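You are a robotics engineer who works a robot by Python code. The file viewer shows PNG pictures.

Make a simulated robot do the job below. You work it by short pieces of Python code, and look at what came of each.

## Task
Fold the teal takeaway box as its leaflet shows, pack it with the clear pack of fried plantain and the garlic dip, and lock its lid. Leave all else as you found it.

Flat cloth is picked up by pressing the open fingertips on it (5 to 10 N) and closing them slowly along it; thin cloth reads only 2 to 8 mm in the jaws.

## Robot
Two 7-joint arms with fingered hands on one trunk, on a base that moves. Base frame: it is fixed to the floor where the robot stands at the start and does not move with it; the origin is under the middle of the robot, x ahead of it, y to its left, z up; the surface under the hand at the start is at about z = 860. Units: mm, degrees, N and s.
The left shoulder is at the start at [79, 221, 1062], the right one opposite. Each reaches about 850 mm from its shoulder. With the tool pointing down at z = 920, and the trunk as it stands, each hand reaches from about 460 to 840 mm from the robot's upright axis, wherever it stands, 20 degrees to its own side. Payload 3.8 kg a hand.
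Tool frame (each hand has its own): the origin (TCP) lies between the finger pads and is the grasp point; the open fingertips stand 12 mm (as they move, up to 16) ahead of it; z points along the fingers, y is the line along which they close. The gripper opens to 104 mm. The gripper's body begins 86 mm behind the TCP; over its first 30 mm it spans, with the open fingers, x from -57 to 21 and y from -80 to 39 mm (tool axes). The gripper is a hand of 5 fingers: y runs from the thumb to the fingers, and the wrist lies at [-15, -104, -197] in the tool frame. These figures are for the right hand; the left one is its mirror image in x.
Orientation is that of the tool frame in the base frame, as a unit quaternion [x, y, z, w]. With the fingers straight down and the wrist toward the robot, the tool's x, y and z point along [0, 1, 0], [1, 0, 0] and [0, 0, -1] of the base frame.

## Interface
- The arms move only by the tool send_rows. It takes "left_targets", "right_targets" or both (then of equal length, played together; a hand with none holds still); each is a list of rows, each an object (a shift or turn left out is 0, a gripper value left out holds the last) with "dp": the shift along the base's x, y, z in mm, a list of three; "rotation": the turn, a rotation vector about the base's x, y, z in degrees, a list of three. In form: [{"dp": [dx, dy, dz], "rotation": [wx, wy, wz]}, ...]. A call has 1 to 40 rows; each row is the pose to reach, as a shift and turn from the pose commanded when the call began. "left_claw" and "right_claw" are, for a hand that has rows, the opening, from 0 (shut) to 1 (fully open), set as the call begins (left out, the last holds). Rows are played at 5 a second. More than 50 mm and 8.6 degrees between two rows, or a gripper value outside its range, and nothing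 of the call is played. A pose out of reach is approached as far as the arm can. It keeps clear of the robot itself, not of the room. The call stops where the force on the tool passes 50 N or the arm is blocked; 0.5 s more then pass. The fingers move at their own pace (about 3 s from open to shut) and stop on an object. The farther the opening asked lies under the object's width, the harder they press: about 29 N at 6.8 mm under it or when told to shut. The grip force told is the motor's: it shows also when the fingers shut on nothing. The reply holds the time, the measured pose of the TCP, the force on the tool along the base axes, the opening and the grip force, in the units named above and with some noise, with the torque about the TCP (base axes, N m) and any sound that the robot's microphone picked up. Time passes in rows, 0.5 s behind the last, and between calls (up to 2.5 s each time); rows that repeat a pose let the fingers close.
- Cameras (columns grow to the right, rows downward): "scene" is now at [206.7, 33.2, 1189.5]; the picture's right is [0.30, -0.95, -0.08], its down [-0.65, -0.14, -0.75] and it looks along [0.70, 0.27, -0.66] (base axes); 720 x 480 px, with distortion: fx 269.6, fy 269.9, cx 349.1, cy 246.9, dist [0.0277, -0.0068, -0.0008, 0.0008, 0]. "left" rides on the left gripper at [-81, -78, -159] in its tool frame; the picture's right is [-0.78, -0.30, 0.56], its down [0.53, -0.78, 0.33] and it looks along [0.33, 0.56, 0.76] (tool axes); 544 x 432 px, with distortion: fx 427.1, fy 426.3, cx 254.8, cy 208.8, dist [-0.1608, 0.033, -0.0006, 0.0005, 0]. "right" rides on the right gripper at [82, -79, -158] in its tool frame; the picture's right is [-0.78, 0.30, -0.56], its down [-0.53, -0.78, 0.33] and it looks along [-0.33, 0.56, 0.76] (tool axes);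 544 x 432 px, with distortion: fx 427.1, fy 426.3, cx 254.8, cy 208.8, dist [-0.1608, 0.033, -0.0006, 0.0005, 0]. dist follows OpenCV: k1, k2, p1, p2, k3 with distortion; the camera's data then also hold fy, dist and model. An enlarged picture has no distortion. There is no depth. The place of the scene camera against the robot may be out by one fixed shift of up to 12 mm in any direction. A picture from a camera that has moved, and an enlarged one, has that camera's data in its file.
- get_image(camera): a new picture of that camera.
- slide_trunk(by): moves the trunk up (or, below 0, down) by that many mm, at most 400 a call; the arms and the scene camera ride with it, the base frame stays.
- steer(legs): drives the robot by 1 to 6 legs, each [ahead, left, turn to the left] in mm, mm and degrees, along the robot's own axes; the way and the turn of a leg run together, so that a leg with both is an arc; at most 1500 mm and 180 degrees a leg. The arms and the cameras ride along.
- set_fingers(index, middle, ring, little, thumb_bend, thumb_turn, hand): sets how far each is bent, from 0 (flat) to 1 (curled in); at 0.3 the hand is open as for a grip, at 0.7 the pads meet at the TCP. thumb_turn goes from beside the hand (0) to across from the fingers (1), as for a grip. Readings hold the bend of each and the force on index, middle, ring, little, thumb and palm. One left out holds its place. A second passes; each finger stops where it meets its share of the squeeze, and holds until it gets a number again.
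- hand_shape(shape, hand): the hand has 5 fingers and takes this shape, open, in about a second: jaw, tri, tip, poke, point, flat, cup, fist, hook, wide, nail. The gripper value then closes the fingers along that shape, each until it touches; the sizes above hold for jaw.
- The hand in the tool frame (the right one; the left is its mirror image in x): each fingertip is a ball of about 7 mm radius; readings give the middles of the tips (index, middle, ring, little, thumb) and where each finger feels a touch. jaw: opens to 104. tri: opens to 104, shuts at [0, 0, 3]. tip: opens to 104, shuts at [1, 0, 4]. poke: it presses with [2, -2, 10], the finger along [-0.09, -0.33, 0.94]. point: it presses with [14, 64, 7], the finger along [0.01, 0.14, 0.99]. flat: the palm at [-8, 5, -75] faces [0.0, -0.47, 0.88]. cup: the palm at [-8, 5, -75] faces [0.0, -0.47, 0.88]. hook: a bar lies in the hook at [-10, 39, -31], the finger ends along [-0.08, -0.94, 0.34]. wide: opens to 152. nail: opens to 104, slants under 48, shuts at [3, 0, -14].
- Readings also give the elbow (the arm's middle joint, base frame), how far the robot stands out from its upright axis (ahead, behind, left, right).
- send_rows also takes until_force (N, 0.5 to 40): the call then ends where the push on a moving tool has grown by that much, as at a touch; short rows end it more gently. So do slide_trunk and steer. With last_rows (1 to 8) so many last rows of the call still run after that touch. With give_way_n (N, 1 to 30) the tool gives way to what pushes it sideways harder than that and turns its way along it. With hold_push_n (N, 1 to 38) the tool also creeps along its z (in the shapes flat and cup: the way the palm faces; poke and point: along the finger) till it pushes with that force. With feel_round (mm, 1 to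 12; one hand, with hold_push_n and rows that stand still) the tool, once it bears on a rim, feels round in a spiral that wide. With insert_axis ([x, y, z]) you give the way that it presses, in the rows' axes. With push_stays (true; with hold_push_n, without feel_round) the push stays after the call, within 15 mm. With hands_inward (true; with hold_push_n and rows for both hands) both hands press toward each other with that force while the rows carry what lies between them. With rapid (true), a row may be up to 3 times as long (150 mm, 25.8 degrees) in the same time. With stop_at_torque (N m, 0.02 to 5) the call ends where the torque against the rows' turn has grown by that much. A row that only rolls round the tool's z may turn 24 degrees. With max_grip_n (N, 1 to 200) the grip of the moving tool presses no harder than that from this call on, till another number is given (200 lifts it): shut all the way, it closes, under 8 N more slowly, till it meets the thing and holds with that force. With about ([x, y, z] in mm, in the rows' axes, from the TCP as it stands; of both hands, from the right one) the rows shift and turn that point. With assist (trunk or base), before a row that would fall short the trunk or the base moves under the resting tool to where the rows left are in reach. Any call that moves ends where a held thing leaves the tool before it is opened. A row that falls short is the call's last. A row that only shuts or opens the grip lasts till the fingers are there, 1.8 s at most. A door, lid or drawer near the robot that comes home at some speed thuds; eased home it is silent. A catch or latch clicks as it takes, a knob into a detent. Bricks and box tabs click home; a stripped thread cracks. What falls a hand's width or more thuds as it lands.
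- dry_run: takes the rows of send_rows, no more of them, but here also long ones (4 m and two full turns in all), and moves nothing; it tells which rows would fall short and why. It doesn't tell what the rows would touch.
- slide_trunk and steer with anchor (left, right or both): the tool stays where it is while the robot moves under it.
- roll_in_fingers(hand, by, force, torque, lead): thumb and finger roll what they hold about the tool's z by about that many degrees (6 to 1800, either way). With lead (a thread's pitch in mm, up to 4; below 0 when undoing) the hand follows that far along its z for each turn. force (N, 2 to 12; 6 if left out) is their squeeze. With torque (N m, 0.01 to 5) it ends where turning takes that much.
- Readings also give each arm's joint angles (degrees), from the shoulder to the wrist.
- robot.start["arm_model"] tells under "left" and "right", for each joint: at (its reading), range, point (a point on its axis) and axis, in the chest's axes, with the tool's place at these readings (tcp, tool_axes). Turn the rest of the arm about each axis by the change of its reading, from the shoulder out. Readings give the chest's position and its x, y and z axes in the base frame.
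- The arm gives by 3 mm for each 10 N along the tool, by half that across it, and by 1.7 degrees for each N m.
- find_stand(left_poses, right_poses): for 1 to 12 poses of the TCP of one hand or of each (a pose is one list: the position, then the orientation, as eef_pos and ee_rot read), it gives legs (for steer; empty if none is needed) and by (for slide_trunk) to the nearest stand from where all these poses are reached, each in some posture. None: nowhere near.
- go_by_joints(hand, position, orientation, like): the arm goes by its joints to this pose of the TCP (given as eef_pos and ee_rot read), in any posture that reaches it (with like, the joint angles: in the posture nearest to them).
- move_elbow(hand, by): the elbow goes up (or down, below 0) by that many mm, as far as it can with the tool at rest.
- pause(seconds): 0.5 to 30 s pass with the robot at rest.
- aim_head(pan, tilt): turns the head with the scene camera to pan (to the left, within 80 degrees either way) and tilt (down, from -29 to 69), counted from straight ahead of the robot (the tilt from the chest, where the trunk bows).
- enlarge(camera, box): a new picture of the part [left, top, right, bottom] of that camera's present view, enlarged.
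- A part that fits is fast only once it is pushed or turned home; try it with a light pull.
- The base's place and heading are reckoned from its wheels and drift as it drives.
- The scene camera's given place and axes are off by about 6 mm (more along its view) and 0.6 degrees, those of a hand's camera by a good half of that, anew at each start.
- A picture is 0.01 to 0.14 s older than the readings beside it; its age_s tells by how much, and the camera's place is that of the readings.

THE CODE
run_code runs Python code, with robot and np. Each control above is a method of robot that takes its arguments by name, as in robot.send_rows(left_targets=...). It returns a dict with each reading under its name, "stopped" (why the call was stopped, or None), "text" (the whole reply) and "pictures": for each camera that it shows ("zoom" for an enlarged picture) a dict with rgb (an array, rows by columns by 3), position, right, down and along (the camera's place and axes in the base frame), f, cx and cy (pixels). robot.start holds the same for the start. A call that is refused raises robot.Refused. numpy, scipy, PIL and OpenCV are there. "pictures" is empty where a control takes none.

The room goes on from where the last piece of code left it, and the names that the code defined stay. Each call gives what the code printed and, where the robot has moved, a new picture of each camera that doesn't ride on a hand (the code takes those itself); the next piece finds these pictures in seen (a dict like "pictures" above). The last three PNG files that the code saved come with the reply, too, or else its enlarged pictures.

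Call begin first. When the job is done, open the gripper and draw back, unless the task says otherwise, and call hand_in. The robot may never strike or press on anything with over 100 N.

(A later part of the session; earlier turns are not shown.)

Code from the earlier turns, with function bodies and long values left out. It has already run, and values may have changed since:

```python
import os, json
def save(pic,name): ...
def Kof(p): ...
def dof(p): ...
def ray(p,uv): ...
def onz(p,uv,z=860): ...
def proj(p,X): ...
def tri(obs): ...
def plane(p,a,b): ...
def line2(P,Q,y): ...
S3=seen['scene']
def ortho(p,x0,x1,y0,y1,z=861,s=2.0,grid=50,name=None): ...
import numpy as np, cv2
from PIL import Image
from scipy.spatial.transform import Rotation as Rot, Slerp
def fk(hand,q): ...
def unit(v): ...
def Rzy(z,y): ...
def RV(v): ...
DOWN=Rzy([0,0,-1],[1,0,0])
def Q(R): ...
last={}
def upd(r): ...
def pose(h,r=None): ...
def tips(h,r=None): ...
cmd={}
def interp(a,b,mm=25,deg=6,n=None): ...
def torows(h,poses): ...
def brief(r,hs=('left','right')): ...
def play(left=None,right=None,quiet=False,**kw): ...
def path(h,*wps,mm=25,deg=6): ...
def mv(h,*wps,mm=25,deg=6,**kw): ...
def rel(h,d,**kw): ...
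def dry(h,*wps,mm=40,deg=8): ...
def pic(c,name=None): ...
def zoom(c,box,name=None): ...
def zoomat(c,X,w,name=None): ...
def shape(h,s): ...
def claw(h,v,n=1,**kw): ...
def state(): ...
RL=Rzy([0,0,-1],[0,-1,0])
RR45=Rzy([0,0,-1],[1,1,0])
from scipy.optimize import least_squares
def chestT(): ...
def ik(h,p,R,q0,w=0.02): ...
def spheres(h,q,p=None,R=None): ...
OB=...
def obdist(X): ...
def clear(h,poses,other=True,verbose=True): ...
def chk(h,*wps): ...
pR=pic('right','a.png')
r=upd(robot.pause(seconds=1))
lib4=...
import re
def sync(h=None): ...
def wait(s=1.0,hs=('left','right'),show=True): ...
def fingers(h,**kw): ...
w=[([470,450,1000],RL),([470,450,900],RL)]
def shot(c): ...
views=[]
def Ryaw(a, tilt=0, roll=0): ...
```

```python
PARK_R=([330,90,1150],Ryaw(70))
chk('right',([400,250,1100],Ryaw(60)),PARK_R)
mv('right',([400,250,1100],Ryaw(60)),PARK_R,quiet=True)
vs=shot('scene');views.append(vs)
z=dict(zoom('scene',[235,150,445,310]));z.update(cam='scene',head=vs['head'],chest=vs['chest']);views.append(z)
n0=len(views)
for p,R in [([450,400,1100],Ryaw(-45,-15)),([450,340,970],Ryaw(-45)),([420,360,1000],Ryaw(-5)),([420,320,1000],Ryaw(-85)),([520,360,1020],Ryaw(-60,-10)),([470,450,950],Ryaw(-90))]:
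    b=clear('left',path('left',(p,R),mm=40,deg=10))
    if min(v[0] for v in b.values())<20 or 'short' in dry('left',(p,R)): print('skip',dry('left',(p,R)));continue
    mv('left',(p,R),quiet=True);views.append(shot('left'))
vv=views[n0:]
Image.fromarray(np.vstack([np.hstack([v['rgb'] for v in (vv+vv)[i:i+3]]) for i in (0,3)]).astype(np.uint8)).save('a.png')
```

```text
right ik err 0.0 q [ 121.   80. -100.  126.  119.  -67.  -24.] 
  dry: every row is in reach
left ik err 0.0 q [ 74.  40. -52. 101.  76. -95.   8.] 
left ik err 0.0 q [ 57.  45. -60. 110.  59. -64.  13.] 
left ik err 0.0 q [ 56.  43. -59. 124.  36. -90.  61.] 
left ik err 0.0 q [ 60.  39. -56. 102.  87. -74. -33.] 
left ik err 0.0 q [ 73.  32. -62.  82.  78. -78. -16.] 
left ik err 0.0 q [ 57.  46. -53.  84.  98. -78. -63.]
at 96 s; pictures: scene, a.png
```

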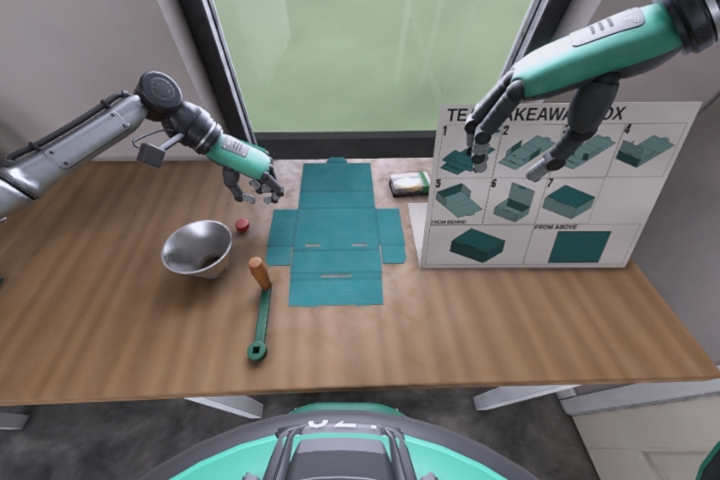

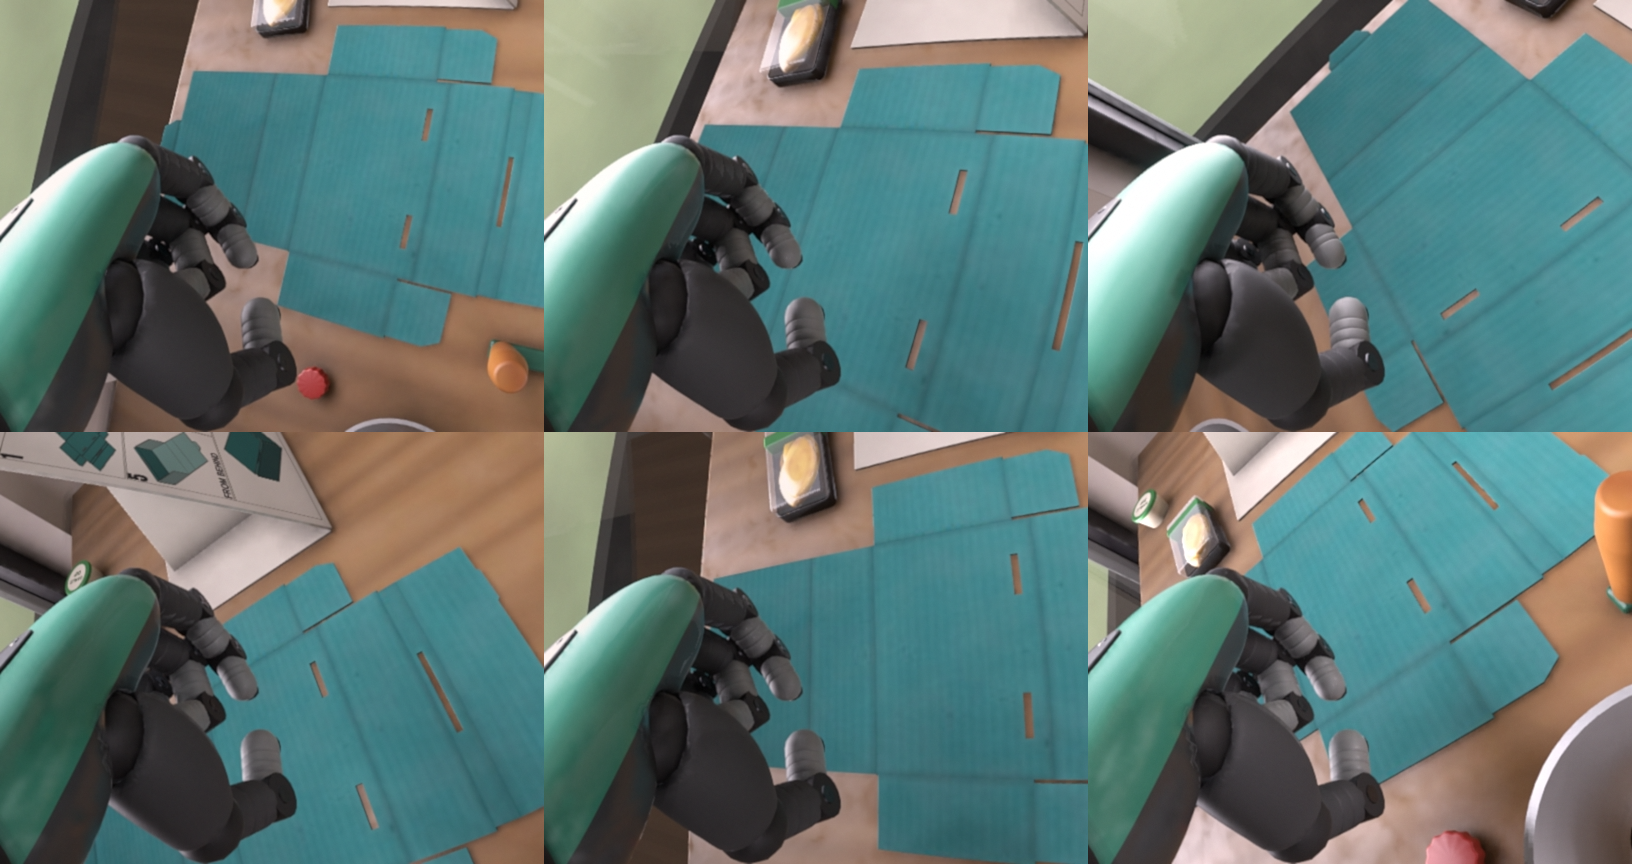

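```python
lib5=r'''
from scipy.ndimage import map_coordinates,gaussian_filter
CAL={'left':np.zeros(6),'right':np.zeros(6),'scene':np.zeros(6)}
def fix(p,cam=None,cal=None):
    if p.get('fixed') and cal is None: return p
    cam=cam or p['cam'];c=CAL[cam] if cal is None else cal
    A=np.stack([p['right'],p['down'],p['along']],1).astype(float)
    U,_,Vt=np.linalg.svd(A);A=U@Vt
    B=A@Rot.from_rotvec(np.radians(c[3:])).as_matrix()
    q=dict(p);q.update(position=np.array(p['position'])+A@c[:3],right=B[:,0],down=B[:,1],along=B[:,2],fixed=True,cam=cam);return q
def projf(p,X):
    X=np.atleast_2d(X)-p['position'];c=X@p['along'];u=X@p['right']/c;v=X@p['down']/c;r2=u*u+v*v;k=dof(p)
    f=1+k[0]*r2+k[1]*r2**2
    uu=u*f+2*k[2]*u*v+k[3]*(r2+2*u*u);vv=v*f+k[2]*(r2+2*v*v)+2*k[3]*u*v
    return np.stack([p['f']*uu+p['cx'],p.get('fy',p['f'])*vv+p['cy']],1)
G=dict(Wb=97.5,So=156.3,Sf=11.5,Sb=127.5,Ee=-38.5,Ei=100.5,Eo=154.3,Wl=97.8,Le=313,Te=338,Wf=97,Wi0=95.5,Wi1=91.6,Ie=-133,s0=11.5,s1=17,sa=37,sb=69,k0=-63.5,k1=-69,kw=32)
def segs(g):
    S=[]
    for s in (1,-1):
        L=[((g['Sf'],g['So']),(g['Sb'],g['So']),(0,1)),((g['Sb'],g['Wb']),(g['Sb'],g['So']),(1,0)),((g['Sb'],g['Wl']),(g['Le'],g['Wl']),(0,1)),((g['Le'],32),(g['Le'],g['Wl']),(1,0)),
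           ((g['Ee'],g['Ei']),(g['Ee'],g['Eo']-10),(-1,0)),((g['Ee']+14,g['Eo']),(g['Sf'],g['Eo']),(0,1)),((-60,g['Wf']),(-40,g['Wf']),(0,1)),((-76,g['Wi0']),(g['Ie'],g['Wi1']),(0,1)),((g['Ie'],68),(g['Ie'],g['Wi1']),(-1,0)),((g['Ie'],0),(g['Ie'],38),(-1,0)),
           ((g['s0'],g['sa']),(g['s0'],g['sb']),(1,0)),((g['s1'],g['sa']),(g['s1'],g['sb']),(-1,0)),((g['s0'],g['sa']),(g['s1'],g['sa']),(0,1)),((g['s0'],g['sb']),(g['s1'],g['sb']),(0,-1)),
           ((g['k0'],0),(g['k0'],g['kw']),(-1,0)),((g['k1'],0),(g['k1'],g['kw']),(1,0)),((g['k0'],g['kw']),(g['k1'],g['kw']),(0,-1)),((g['Te'],0),(g['Te'],20),(1,0))]
        S+=[((a[0],a[1]*s),(b[0],b[1]*s),(n[0],n[1]*s)) for a,b,n in L]
    return S
S0_=segs(G);NS=[max(1,int(np.hypot(a[0]-b[0],a[1]-b[1])/7)) for a,b,n in S0_]
def samples(g,bp,z=862):
    P=[];N=[]
    for (a,b,n),k in zip(segs(g),NS):
        t=((np.arange(k)+1)/(k+1))[:,None];P.append(np.array(a)*(1-t)+np.array(b)*t);N.append(np.tile(n,(k,1)))
    P=np.vstack(P);N=np.vstack(N).astype(float);c,s=np.cos(np.radians(bp[2])),np.sin(np.radians(bp[2]));M=np.array([[c,-s],[s,c]])
    P=P@M.T+bp[:2];N=N@M.T
    return np.c_[P,np.full(len(P),z)],np.c_[N,np.zeros(len(N))]
def findedges(p,P,N,rng):
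    im=np.asarray(p['rgb']).astype(float);T=(im[...,1]+im[...,2])/2-im[...,0]
    uv=projf(p,P);tn=projf(p,P+np.cross(N,[0,0,1]))-uv;n=np.stack([tn[:,1],-tn[:,0]],1);n/=np.linalg.norm(n,axis=1)[:,None]
    n*=np.sign(((projf(p,P+N)-uv)*n).sum(1))[:,None]
    H,W=T.shape;ts=np.arange(-rng-2,rng+2.01,.25);out=[]
    dep=(P-p['position'])@p['along']
    for i in range(len(P)):
        xy=uv[i]+ts[:,None]*n[i]
        if dep[i]<50 or xy.min()<2 or xy[:,0].max()>W-3 or xy[:,1].max()>H-3: continue
        v=map_coordinates(T,[xy[:,1],xy[:,0]],order=1);g=gaussian_filter(-np.gradient(v),2.0)
        j=np.argmax(g[8:-8])+8
        if j in(8,len(g)-9): continue
        a=v[max(j-12,0)];b=v[j:j+20].min()
        if a<40 or b>0: continue
        w=g[j-3:j+4].clip(0)**3;out.append((i,uv[i]+n[i]*(ts[j-3:j+4]@w/w.sum()),n[i]))
    return out
'''
open('lib5.py','w').write(lib5);exec(lib5)
bp=np.array([414.,297.,0.5]);keys=list(G)
# rough start for the scene camera from two corners
vsz=views[6]
CAL['scene']=np.zeros(6)
P,N=samples(G,bp)
def draw(p,P,col=(255,0,0)):
    im=np.asarray(p['rgb']).astype(np.uint8).copy()
    for u,v in projf(p,P):
        if abs(u)<2000 and abs(v)<2000: cv2.circle(im,(int(round(u)),int(round(v))),1,col,-1)
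    return im
Image.fromarray(np.hstack([draw(fix(views[i]),P) for i in (3,7)])).save('a.png')
Image.fromarray(draw(fix(vsz),P)).save('b.png')
```

```text
at 96 s; pictures: a.png, b.png
```

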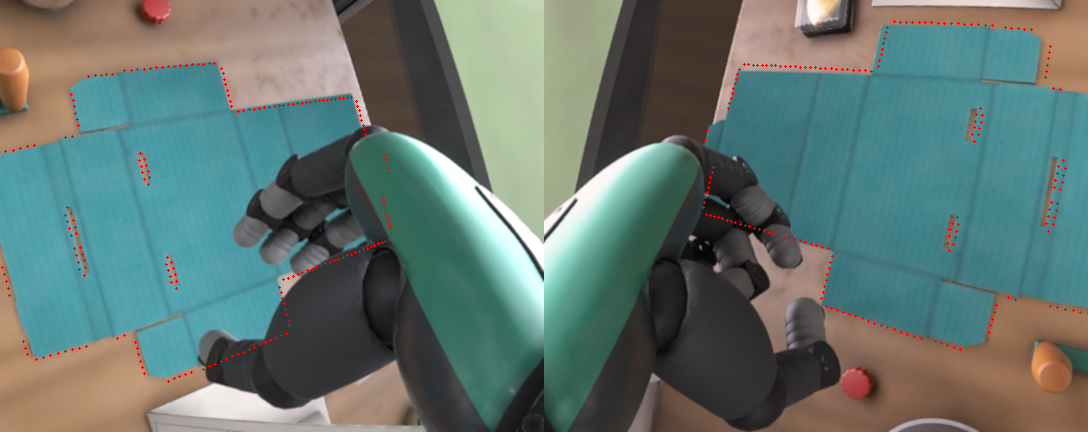

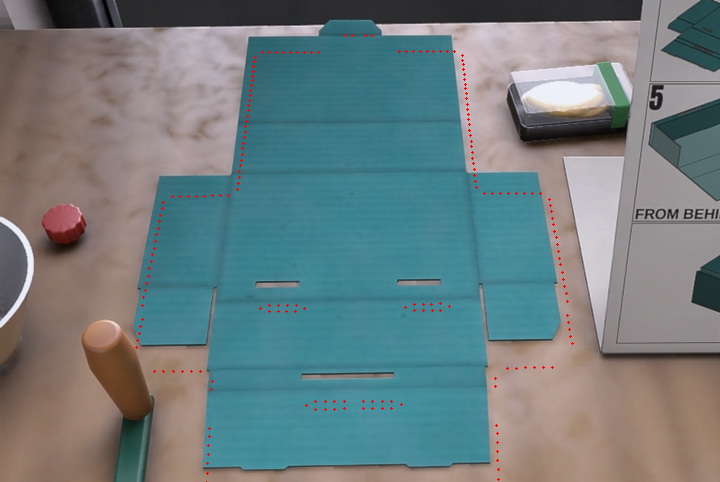

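```python
A=np.stack([vsz['right'],vsz['down'],vsz['along']],1)
CAL['scene']=np.r_[A.T@np.array([-20,-6,0.]),0,0,0]
G0=dict(G);VW=[v for i,v in enumerate(views)]
def unpack(x):
    return x[:3],dict(zip(keys,x[3:3+len(keys)])),{c:x[3+len(keys)+6*i:9+len(keys)+6*i] for i,c in enumerate(('left','right','scene'))},x[21+len(keys):].reshape(-1,3)
x=np.r_[bp,[G[k] for k in keys],CAL['left'],CAL['right'],CAL['scene'],np.zeros(3*len(VW))]
def camv(v,cal,d):
    q=fix(v,cal=cal[v['cam']]);q['position']=q['position']+d;return q
for rng in (9,6,3,2):
    b,g,cal,dv=unpack(x);P,N=samples(g,b)
    E=[findedges(camv(v,cal,d),P,N,rng) for v,d in zip(VW,dv)]
    E=[(np.array([e[0] for e in e_]),np.array([e[1] for e in e_]),np.array([e[2] for e in e_])) for e_ in E]
    def res(x,parts=False):
        b,g,cal,dv=unpack(x);P,N=samples(g,b)
        rr=[((projf(camv(v,cal,d),P[e[0]])-e[1])*e[2]).sum(1) for v,e,d in zip(VW,E,dv)]
        if parts: return rr
        rr=np.concatenate(rr);rr=np.sign(rr)*np.sqrt(2*(np.sqrt(1+(rr/.5)**2)-1))*0.5
        pr=[cal['left']/np.r_[[3]*3,[.4]*3],cal['right']/np.r_[[3]*3,[.4]*3],cal['scene']/np.r_[[12]*3,[.7]*3],dv.ravel()/0.4,np.array([g[k]-G0[k] for k in keys])/4]
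        return np.concatenate([rr]+pr)
    x=least_squares(res,x).x
    print(rng,[ (len(r),round(float(np.median(abs(r))),2)) for r in res(x,True)])
b,g,cal,dv=unpack(x);print(b,{k:round(float(v),1) for k,v in g.items()});print(cal);print(dv)
CAL.update(cal);G=g;bp=b.copy();P,N=samples(G,bp)
Image.fromarray(np.hstack([draw(fix(views[i]),P) for i in (3,7)])).save('a.png')
Image.fromarray(draw(fix(vsz),P)).save('b.png')
```

```text
9 [(77, 0.17), (93, 0.12), (49, 0.09), (140, 0.12), (71, 0.14), (175, 0.1), (193, 0.07), (150, 0.1), (75, 0.11), (105, 0.1), (47, 0.15), (92, 0.11), (86, 0.17)]
6 [(78, 0.17), (102, 0.08), (52, 0.09), (145, 0.16), (70, 0.2), (177, 0.07), (214, 0.04), (161, 0.11), (102, 0.14), (132, 0.11), (83, 0.11), (102, 0.09), (104, 0.13)]
3 [(78, 0.21), (105, 0.07), (55, 0.05), (146, 0.04), (70, 0.22), (177, 0.04), (214, 0.02), (162, 0.04), (103, 0.2), (136, 0.04), (82, 0.06), (106, 0.04), (106, 0.06)]
2 [(78, 0.22), (107, 0.04), (57, 0.03), (147, 0.04), (70, 0.22), (176, 0.04), (214, 0.02), (162, 0.03), (104, 0.21), (136, 0.03), (82, 0.04), (107, 0.02), (107, 0.04)]
[420.   297.45   1.57] {'Wb': 97.5, 'So': 153.9, 'Sf': 11.5, 'Sb': 126.3, 'Ee': -36.8, 'Ei': 100.5, 'Eo': 151.4, 'Wl': 95.7, 'Le': 307.8, 'Te': 333.5, 'Wf': 95.9, 'Wi0': 93.5, 'Wi1': 90.7, 'Ie': -128.7, 's0': 11.7, 's1': 17.2, 'sa': 36.0, 'sb': 67.9, 'k0': -61.8, 'k1': -66.1, 'kw': 31.4}
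{'left': array([-1.29, -2.18,  1.9 , -0.17, -0.04,  0.42]), 'right': array([ 4.88, -0.33,  4.69,  0.01, -0.12, -0.1 ]), 'scene': array([ 4.25,  9.54,  1.54, -0.3 ,  0.04, -0.64])}
[[-0.05 -0.38 -0.63]
 [-0.38  0.54 -0.26]
 [-0.02 -0.41 -0.2 ]
 [ 0.76 -0.14  0.6 ]
 [ 0.23  0.86  0.24]
 [-0.23 -0.26  0.05]
 [ 0.22  0.26 -0.06]
 [-0.07  0.16  0.42]
 [-0.22  0.33 -0.78]
 [-0.29  0.02  0.38]
 [-0.92 -0.04  0.05]
 [ 0.26 -0.28 -0.16]
 [ 0.71 -0.65  0.09]]
at 96 s; pictures: a.png, b.png
```

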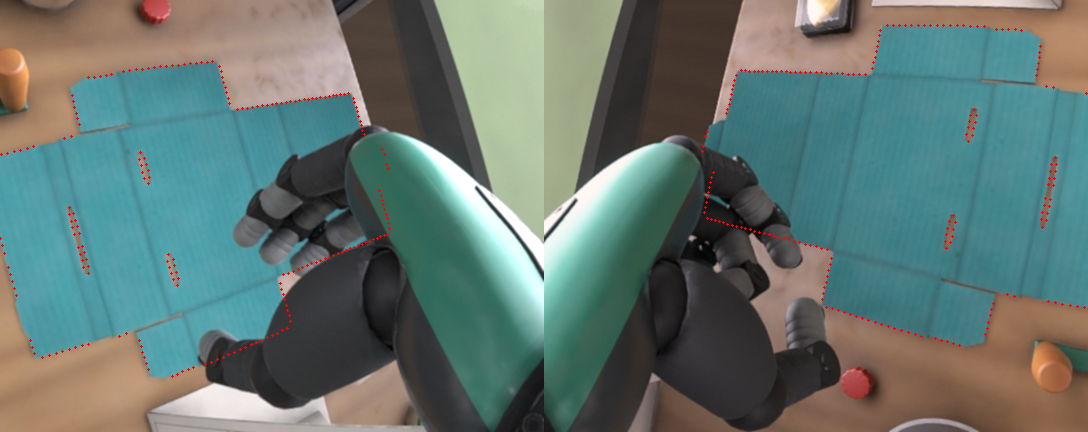

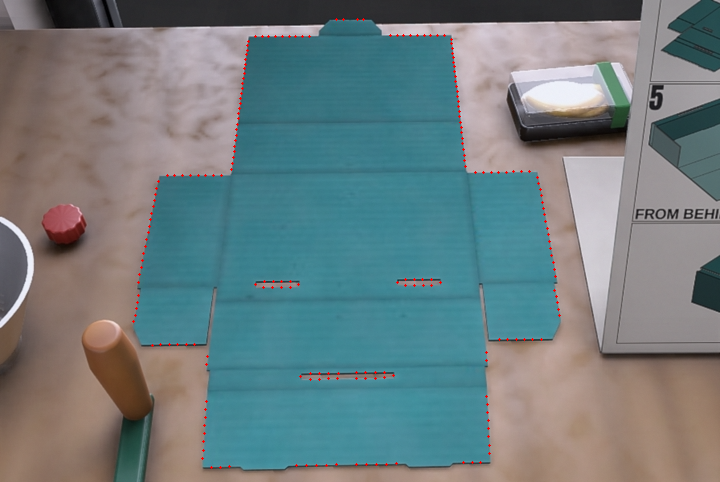

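```python
def B2W(u,v,z=0,b=None):
    b=bp if b is None else b
    c,s=np.cos(np.radians(b[2])),np.sin(np.radians(b[2]));return np.array([b[0]+c*u-s*v,b[1]+s*u+c*v,860+z])
def W2B(X,b=None):
    b=bp if b is None else b
    c,s=np.cos(np.radians(b[2])),np.sin(np.radians(b[2]));X=np.array(X,float);d=X[...,:2]-b[:2]
    return np.stack([c*d[...,0]+s*d[...,1],-s*d[...,0]+c*d[...,1],X[...,2]-860],-1)
def prof(p,pts):
    im=np.asarray(p['rgb']).astype(float)[...,1:].mean(2);uv=projf(p,np.array(pts));return map_coordinates(im,[uv[:,1],uv[:,0]],order=1)
from scipy.signal import find_peaks
Zs=fix(vsz)
us=np.arange(-125,330,.25)
v=np.mean([prof(Zs,[B2W(u,vv,2) for u in us]) for vv in list(np.arange(72,88,2))+list(np.arange(-88,-72,2))],0);v=gaussian_filter(v,2)
print('u creases',us[find_peaks(-v,prominence=4)[0]])
vs_=np.arange(-150,150,.25)
v=np.mean([prof(Zs,[B2W(u,vv,2) for vv in vs_]) for u in np.arange(25,120,3)],0);v=gaussian_filter(v,2)
print('v creases',vs_[find_peaks(-v,prominence=3)[0]])
us=np.arange(-30,100,.25)
v=np.mean([prof(Zs,[B2W(u,vv,2) for u in us]) for vv in list(np.arange(105,145,2))+list(np.arange(-145,-105,2))],0);v=gaussian_filter(v,2)
print('ear crease',us[find_peaks(-v,prominence=4)[0]])
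F=[fix(v) for v in views]
print('crank top',tri([(F[6],(103,336)),(F[2],(77,66)),(F[7],(511,369))]))
print('cap top',tri([(F[6],(63,217)),(F[2],(251,141)),(F[7],(313,383))]))
print('board corner',onz(F[6],(602,352)),onz(F[10],(332,97)),'foot',onz(F[6],(563,157),862))
S=F[5]
print('board TL',tri([(S,(441,104)),(fix(S3,'scene'),(419,177))]),'TR',tri([(S,(703,101)),(fix(S3,'scene'),(624,176))]))
print('bowl rim',[onz(S,uv,935) for uv in [(161,255),(232,238),(205,220),(190,272)]],'foot',onz(S,(207,278)))
print('crank end',onz(S,(257,352),865),'edge',onz(S,(360,389)),onz(S,(100,399)),onz(S,(719,379)),onz(S,(280,159)))
import pickle;pickle.dump(dict(CAL=CAL,G=G,bp=bp),open('cal.pkl','wb'))
```

```text
u creases [-94.   -73.25 -57.     0.   128.25 163.   188.5  305.5 ]
v creases [-96.75  95.25]
ear crease [13.75]
crank top (array([325.72, 427.21, 958.24]), [1.9, 2.5, 3.6])
cap top (array([476.61, 509.89, 883.33]), [0.7, 0.8, 0.2])
board corner [377.62 118.82 860.  ] [376.62 118.17 860.  ] foot [567.22 123.11 862.  ]
board TL (array([ 535.3 ,  120.42, 1118.06]), [2.1, 2.1]) TR (array([ 537.21, -304.85, 1120.84]), [0.7, 0.7])
bowl rim [array([351.43, 607.58, 935.  ]), array([391.81, 491.63, 935.  ]), array([436.57, 556.53, 935.  ]), array([316.43, 543.88, 935.  ])] foot [347.27 555.64 860.  ]
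crank end [202.34 423.54 865.  ] edge [148.21 249.92 860.  ] [134.45 649.98 860.  ] [ 170.34 -326.9   860.  ] [740.57 469.7  860.  ]
at 96 s; pictures: none, as the robot has not moved
```

```python
OB['board'].update(x0=376,x1=512,y1=122,z1=1140);OB['crank']=(326,427,16,960);OB['bowl']=(368,558,76,940);OB['cap']=(477,510,18,884)
claw('left',0.5,n=2);print(last['left_fingertips'],last['left_bend'])
r=fingers('left',index=1.0);print(last['left_fingertips'],last['left_bend'])
RH=Ryaw(60)
w=[([380,240,1080],RH),(B2W(65,-10,40),RH)]
chk('right',*w)
mv('right',*w,right_claw=0.5,quiet=True)
mv('right',B2W(65,-10,20),quiet=True)
mv('right',B2W(65,-10,10.5),mm=2);wait(1,['right'])
z=zoomat('scene',cmd['left'][0],90,'a.png')
```

```text
t=96.9 stop=None
 L p=[472.6, 449.4, 949.4] F=[0.5, -1.3, -1.2] T=[0.0, -0.02, 0.02] open=52.1 ff=[0.0, 0.1, 0.0, 0.1, 0.0, 0.0] err=[ 2.6 -0.6 -0.6] rot 0.2
  left_mean force: [-0.2, -0.05, -0.13]
  right_mean force: [-0.15, -0.02, -0.14]
[[-0.2, 33.1, -11.3], [8.8, -2.7, -46.8], [24.1, -6.8, -54.6], [35.7, -7.8, -62.5], [0.2, -34.1, -12.3]] [0.57, 0.93, 0.95, 0.96, 0.38, 1.0]
[[-6.0, -2.9, -25.9], [8.8, -2.7, -46.8], [24.1, -6.8, -54.6], [35.7, -7.8, -62.5], [0.2, -34.1, -12.3]] [0.82, 0.93, 0.95, 0.96, 0.38, 1.0]
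right ik err 0.0 q [  92.   27. -112.   86.   90.  -31.   -1.] board:25(j6@10)
  dry: every row is in reach
t=104.2 stop=None
 R p=[484.9, 288.1, 873.7] F=[-0.2, 0.3, 4.2] T=[0.06, 0.01, -0.02] open=50.5 ff=[1.8, 1.1, 0.0, 0.0, 1.0, 0.0] err=[-0.3 -1.1  3.2] rot 0.3
  right_touch: [[10.3, 35.2, 11.8], [-9.1, 31.7, 12.2], None, None, [4.5, -37.6, 11.3]]
t=105.2 stop=None
 R p=[484.6, 288.3, 873.6] F=[0.1, -0.7, 3.7] T=[0.02, -0.02, -0.02] open=51.8 ff=[1.9, 0.7, 0.0, 0.0, 1.6, 0.0] err=[-0.6 -0.9  3.1] rot 0.2
  left_mean force: [0.01, 0.09, -0.19]
  right_mean force: [0.31, -0.3, 4.03]
  right_touch: [[10.5, 34.5, 11.8], [-8.2, 31.9, 11.8], None, None, [4.4, -37.8, 11.4]]
at 105 s; pictures: scene, a.png
```

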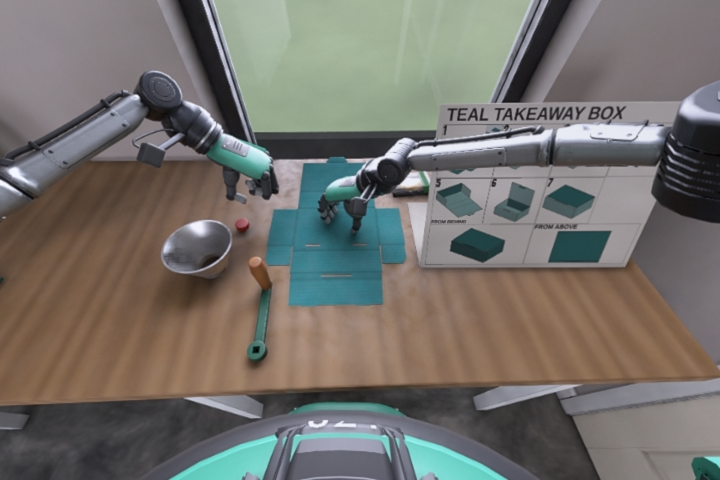

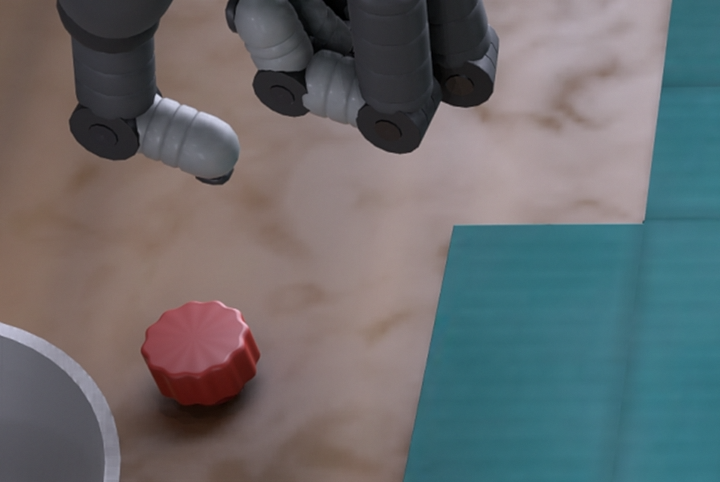

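```python
rel('right',[0,0,-2.5],mm=1,quiet=True)
r=fingers('left',index=0.95);print(last['left_fingertips'],last['left_bend'])
RLb=Ryaw(-90+bp[2])
def tipoff(h,i): return np.array(last[h+'_fingertips'][i],float)
def at(X,R,off): return (np.array(X,float)-R@np.array(off,float),R)
th=tipoff('left',4)
chk('left',at(B2W(105,169,60),RLb,th),at(B2W(105,169,11),RLb,th))
mv('left',at(B2W(105,169,60),RLb,th),at(B2W(105,169,18),RLb,th),quiet=True)
mv('left',at(B2W(105,169,6),RLb,th),mm=1,until_force=2)
wait(1);print(W2B(tips('left')))
z=zoomat('scene',B2W(105,155,10),70,'a.png');p=pic('left','b.png')
```

```text
[[-4.9, -11.8, -49.8], [8.8, -2.7, -46.8], [24.1, -6.8, -54.6], [35.7, -7.8, -62.5], [0.2, -34.1, -12.3]] [0.95, 0.93, 0.95, 0.96, 0.38, 1.0]
left ik err 0.0 q [ 59.  32. -58.  59.  96. -72. -76.] table:49(knuck@3) bowl:45(cam@3) cap:35(thumb@3) other:55(knuck@2)
  dry: every row is in reach
t=111.5 stop=stopped in row 12 (left hand): the force on the tool changed by as much as was asked; the commanded pose now lies on the row's line, as far along as the tool got
 L p=[523.1, 436.7, 857.1] F=[0.0, -0.9, 1.1] T=[0.04, 0.04, 0.0] open=28.7 ff=[0.0, 0.1, 0.0, 0.0, 0.8, 0.0] err=[2.1 1.2 1.1] rot 0.2
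  left_touch: [None, None, None, None, [4.1, -29.6, -4.1]]
  right_touch: [None, [-6.2, 31.5, 12.3], None, None, None]
  stopped in row 12 (left hand): the force on the tool changed by as much as was asked; the commanded pose now lies on the row's line, as far along as the tool got
t=112.5 stop=None
 L p=[522.9, 436.8, 857.1] F=[-0.3, 0.0, 1.0] T=[0.05, 0.02, 0.0] open=28.7 ff=[0.0, 0.0, 0.0, 0.0, 1.1, 0.1] err=[1.9 1.3 1.1] rot 0.3
 R p=[486.8, 289.5, 873.6] F=[0.8, 0.4, 3.7] T=[0.06, -0.07, -0.01] open=51.9 ff=[0.1, 2.6, 0.0, 0.0, 0.1, 0.0] err=[1.6 0.3 5.6] rot 0.2
  left_mean force: [0.2, 0.0, 1.01]
  left_touch: [None, None, None, None, [4.0, -29.0, -4.1]]
  right_mean force: [0.45, -0.11, 1.84]
  right_touch: [None, [-9.9, 32.1, 12.5], None, None, None]
[[102.55 147.8   45.99]
 [115.41 139.13  43.92]
 [130.72 143.14  51.75]
 [142.31 144.08  59.67]
 [107.05 170.57   9.4 ]]
at 112 s; pictures: scene, a.png, b.png
```

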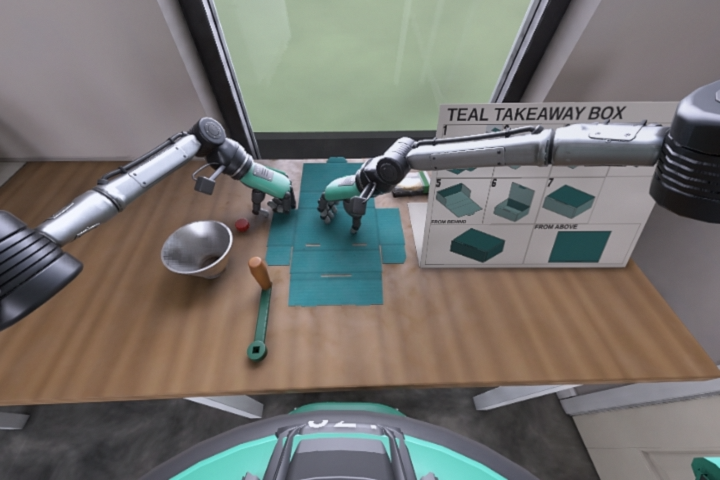

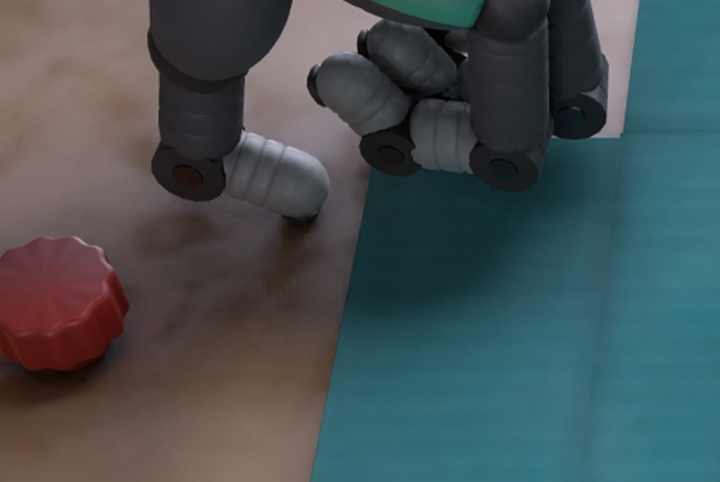

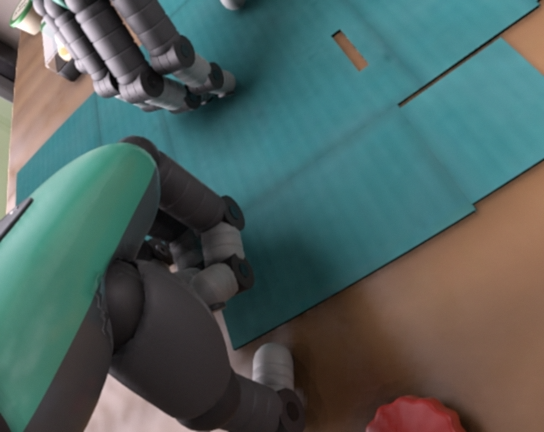

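```python
print(cmd['right'][0]);sync('right');print(cmd['right'][0])
play(right=[cmd['right']]*6,hold_push_n=12,push_stays=True)
d=RLb@[0,1,0]
p0=cmd['left'][0].copy()
r=mv('left',p0+d*8+[0,0,-.7],mm=2);print(W2B(tips('left'))[4])
for k in (10,12,14,16):
    r=mv('left',p0+d*k+[0,0,-.7],mm=1);print(W2B(tips('left'))[4],r['right_contact_force'])
z=zoomat('scene',B2W(105,155,10),70,'a.png');p=pic('left','b.png')
```

```text
[485.25 289.24 868.  ]
[486.25 290.16 873.08]
t=113.9 stop=None
 R p=[485.9, 290.2, 873.9] F=[-2.7, -1.9, 12.3] T=[0.14, -0.01, 0.05] open=52.2 ff=[6.5, 2.5, 0.0, 0.1, 3.0, 0.0] err=[-0.5  0.2  7.8] rot 0.3
  left_mean force: [0.26, 0.19, 0.62]
  right_mean force: [-1.11, -0.94, 9.88]
  right_still pressing with: 12
  right_touch: [[9.1, 35.3, 12.5], [-9.3, 32.0, 11.9], None, None, [2.9, -39.4, 12.4]]
t=115.4 stop=None
 L p=[520.5, 428.6, 856.5] F=[0.9, 1.2, 1.0] T=[0.07, -0.03, -0.03] open=28.8 ff=[0.0, 0.1, 0.0, 0.0, 1.4, 0.0] err=[-0.7  1.1  1.2] rot 0.2
  left_touch: [None, None, None, None, [4.7, -30.0, -4.0]]
  right_still pressing with: 12
  right_touch: [[9.9, 35.0, 11.6], [-8.8, 31.5, 12.2], None, None, [3.9, -37.1, 12.9]]
[104.29 162.42   8.87]
t=116.3 stop=None
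 L p=[519.2, 424.5, 855.6] F=[-0.6, -0.5, 2.1] T=[0.03, -0.02, 0.01] open=28.8 ff=[0.0, 0.0, 0.1, 0.1, 1.6, 0.0] err=[-2.1 -1.   0.3] rot 0.1
  left_touch: [None, None, None, None, [4.5, -30.3, -4.3]]
  right_still pressing with: 12
  right_touch: [[10.4, 36.1, 12.0], [-8.0, 32.7, 12.3], None, None, [4.1, -39.3, 11.9]]
[102.88 158.38   7.9 ] [-0.5, -2.3, 11.4]
t=117.2 stop=None
 L p=[521.6, 423.1, 856.2] F=[-0.8, 2.2, 1.5] T=[0.06, -0.01, 0.0] open=28.9 ff=[0.0, 0.0, 0.0, 0.0, 3.5, 0.0] err=[ 0.3 -0.4  0.9] rot 0.2
  left_touch: [None, None, None, None, [3.6, -29.6, -4.5]]
  right_still pressing with: 12
  right_touch: [[10.4, 32.9, 11.6], [-8.4, 32.5, 12.3], None, None, [3.0, -36.1, 10.8]]
[105.64 157.99   8.17] [-0.1, -1.7, 10.0]
t=118.2 stop=None
 L p=[520.2, 422.9, 857.1] F=[-1.5, 4.2, 3.5] T=[0.08, 0.02, 0.03] open=29.7 ff=[0.1, 0.0, 0.1, 0.0, 6.6, 0.1] err=[-1.2  1.4  1.8] rot 0.2
  left_touch: [None, None, None, None, [3.6, -30.9, -3.1]]
  right_still pressing with: 12
  right_touch: [None, [-9.0, 31.7, 12.1], None, None, [4.6, -35.7, 12.4]]
[104.24 157.83   9.07] [1.9, -1.0, 10.9]
t=119.0 stop=None
 L p=[520.6, 422.0, 856.7] F=[-0.2, 5.0, 5.2] T=[0.11, -0.01, -0.04] open=30.3 ff=[0.0, 0.0, 0.0, 0.0, 8.7, 0.0] err=[-0.8  2.5  1.4] rot 0.3
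  left_touch: [None, None, None, None, [2.7, -31.8, -2.9]]
  right_still pressing with: 12
  right_touch: [[9.7, 34.9, 11.9], [-8.0, 30.4, 11.6], None, None, [4.0, -36.5, 10.6]]
[104.01 156.89   8.94] [0.0, 1.9, 11.2]
at 119 s; pictures: scene, a.png, b.png
```

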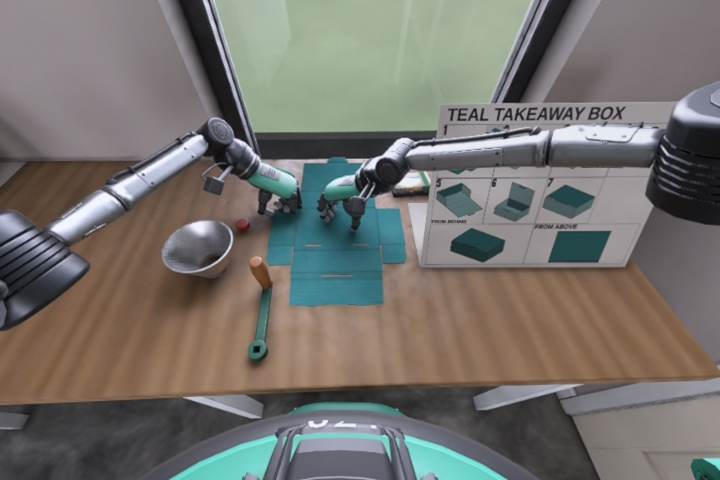

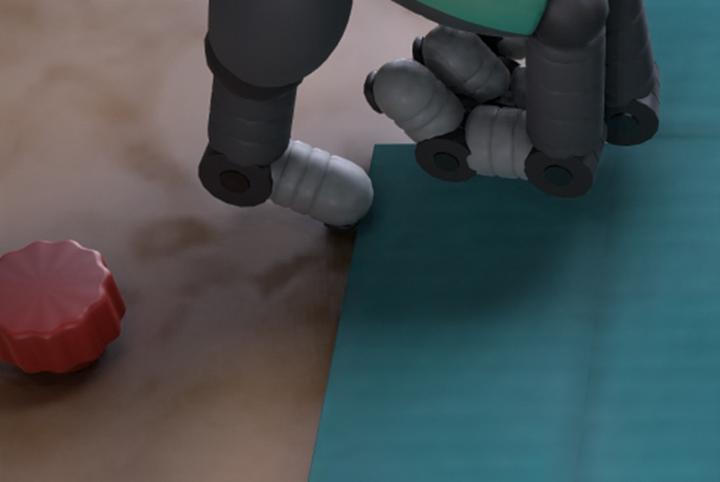

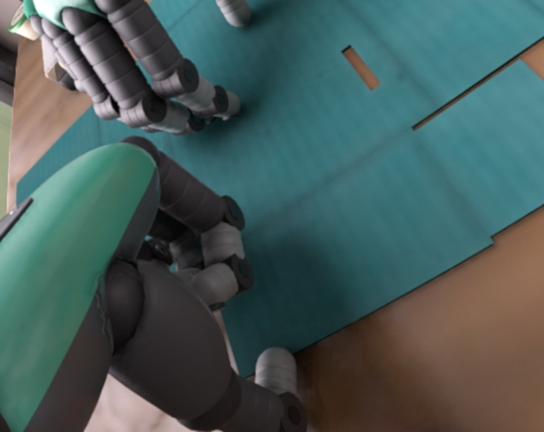

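```python
c0=cmd['left'][0].copy();sync('left');print(c0,cmd['left'][0])
p0=cmd['left'][0].copy()
for k in (2,4,6,9):
    r=mv('left',p0+d*k*0.1+[0,0,k],mm=1);print(W2B(tips('left'))[4],r['right_contact_force'])
z=zoomat('scene',B2W(85,155,10),90,'a.png');p=pic('left','b.png')
```

```text
[521.45 419.52 855.28] [521.86 419.69 856.02]
t=119.8 stop=None
 L p=[521.1, 421.0, 857.7] F=[-0.2, 4.5, 2.1] T=[0.02, -0.01, 0.02] open=30.3 ff=[0.0, 0.0, 0.1, 0.0, 5.5, 0.0] err=[-0.8  1.5 -0.3] rot 0.1
  left_touch: [None, None, None, None, [2.9, -31.6, -2.1]]
  right_still pressing with: 12
  right_touch: [None, [-8.2, 31.7, 12.0], None, None, [4.0, -38.4, 12.6]]
[104.11 157.11   8.37] [0.5, 1.0, 12.2]
t=120.7 stop=None
 L p=[522.2, 420.1, 857.6] F=[-1.3, 3.6, -1.5] T=[-0.05, -0.01, 0.02] open=30.5 ff=[0.0, 0.1, 0.0, 0.1, 4.2, 0.0] err=[ 0.3  0.8 -2.4] rot 0.1
  left_touch: [None, None, None, None, [3.4, -31.9, -2.8]]
  right_still pressing with: 12
  right_touch: [[9.9, 34.9, 12.2], [-8.7, 31.9, 11.0], None, None, [2.8, -38.7, 11.0]]
[105.18 156.2    8.2 ] [1.0, 0.7, 11.9]
t=121.8 stop=None
 L p=[521.1, 420.7, 861.0] F=[-0.1, 4.8, -0.5] T=[-0.04, -0.02, 0.0] open=30.5 ff=[0.0, 0.0, 0.0, 0.0, 4.4, 0.0] err=[-0.8  1.6 -1. ] rot 0.1
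  left_touch: [None, None, None, None, [3.8, -32.1, -2.9]]
  right_still pressing with: 12
  right_touch: [[10.1, 35.2, 11.1], [-7.6, 33.0, 12.1], None, None, [2.9, -38.9, 12.4]]
[104.1  156.83  11.6 ] [0.6, 0.1, 11.6]
t=123.1 stop=None
 L p=[519.6, 421.7, 865.7] F=[-0.6, 3.5, 0.8] T=[0.0, 0.0, 0.01] open=30.4 ff=[0.1, 0.0, 0.0, 0.1, 3.5, 0.0] err=[-2.3  2.9  0.7] rot 0.1
  left_touch: [None, None, None, None, [4.4, -31.7, -2.6]]
  right_still pressing with: 12
  right_touch: [None, [-8.2, 33.4, 11.9], None, None, [2.6, -38.9, 12.3]]
[102.63 157.87  16.3 ] [0.7, -1.2, 13.1]
at 123 s; pictures: scene, a.png, b.png
```

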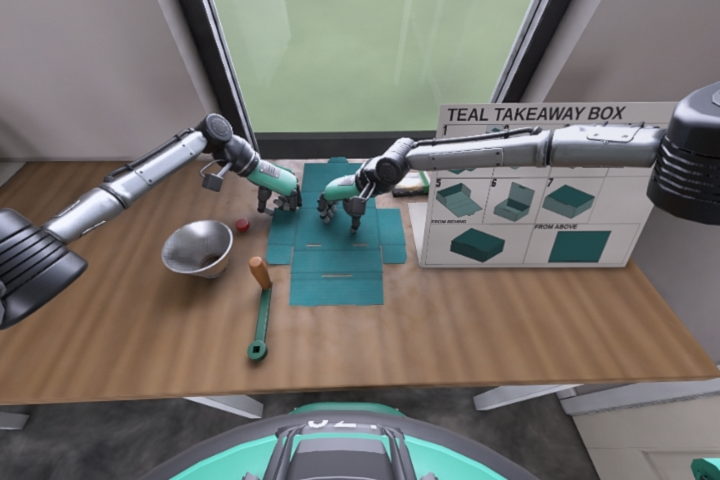

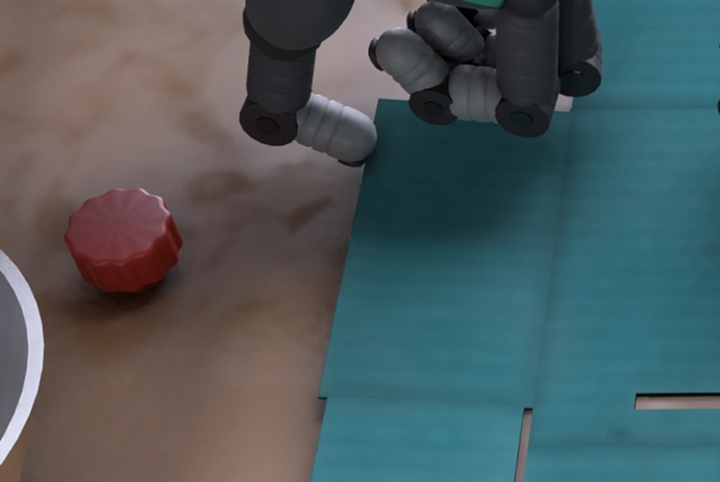

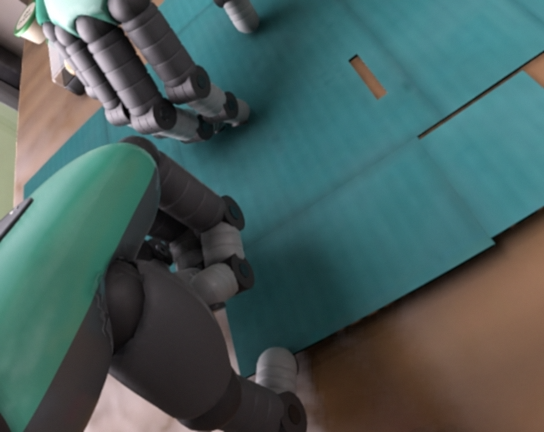

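```python
sync('left')
nl=np.array([0,-30.5,-3.])
X=W2B(cmd['left'][0]+cmd['left'][1]@nl);print(X)
hv,hz=94.5,1.5
r0=np.hypot(X[1]-hv,X[2]-hz);a0=np.degrees(np.arctan2(X[2]-hz,X[1]-hv));print(r0,a0)
def arcL(a,r,u=105): return at(B2W(u,hv+r*np.cos(np.radians(a)),hz+r*np.sin(np.radians(a))),RLb,nl)
for a1 in (20,35,50,62):
    r=play(left=[arcL(a,r0) for a in np.arange(a0+3,a1+.1,3)]+[arcL(a1,r0)]);a0=a1
z=zoomat('scene',B2W(65,120,20),110,'a.png');p=pic('left','b.png')
```

```text
[105.23 148.66   8.12]
54.561891661453686 6.968872880819038
t=124.6 stop=None
 L p=[522.2, 416.7, 875.4] F=[-0.5, 4.9, 0.4] T=[-0.01, -0.01, 0.03] open=30.7 ff=[0.1, 0.0, 0.0, 0.0, 4.6, 0.0] err=[ 0.4  1.1 -1.8] rot 0.1
  left_touch: [None, None, None, None, [4.5, -32.1, -2.2]]
  right_still pressing with: 12
  right_touch: [[9.9, 33.9, 11.3], [-7.8, 31.9, 11.7], None, None, [4.9, -35.3, 10.8]]
t=126.2 stop=None
 L p=[523.1, 411.1, 887.3] F=[0.2, 4.3, 0.2] T=[0.02, -0.03, 0.01] open=30.7 ff=[0.0, 0.1, 0.0, 0.1, 3.7, 0.0] err=[ 1.1  2.1 -2.5] rot 0.1
  left_touch: [None, None, None, None, [4.6, -32.9, -1.8]]
  right_still pressing with: 12
  right_touch: [[8.9, 34.7, 12.0], [-8.1, 30.3, 12.5], None, None, [4.0, -37.3, 12.6]]
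t=127.9 stop=None
 L p=[521.8, 401.5, 899.8] F=[0.0, 5.5, 3.0] T=[0.1, -0.01, -0.03] open=30.4 ff=[0.0, 0.1, 0.0, 0.1, 5.4, 0.0] err=[-0.4  2.1 -0.5] rot 0.3
  left_touch: [None, None, None, None, [4.2, -31.9, -3.1]]
  right_still pressing with: 12
  right_touch: [[10.5, 35.2, 12.2], [-8.7, 32.2, 12.7], None, None, [2.8, -38.2, 11.7]]
t=129.1 stop=None
 L p=[521.4, 389.8, 907.6] F=[0.1, 3.4, 3.8] T=[0.08, 0.05, -0.02] open=29.7 ff=[0.0, 0.1, 0.0, 0.0, 5.1, 0.0] err=[-1.1 -0.1  0.9] rot 0.3
  left_touch: [None, None, None, None, [4.7, -31.6, -2.7]]
  right_still pressing with: 12
  right_touch: [None, [-8.6, 32.7, 11.7], None, None, [3.3, -38.0, 12.6]]
at 129 s; pictures: scene, a.png, b.png
```

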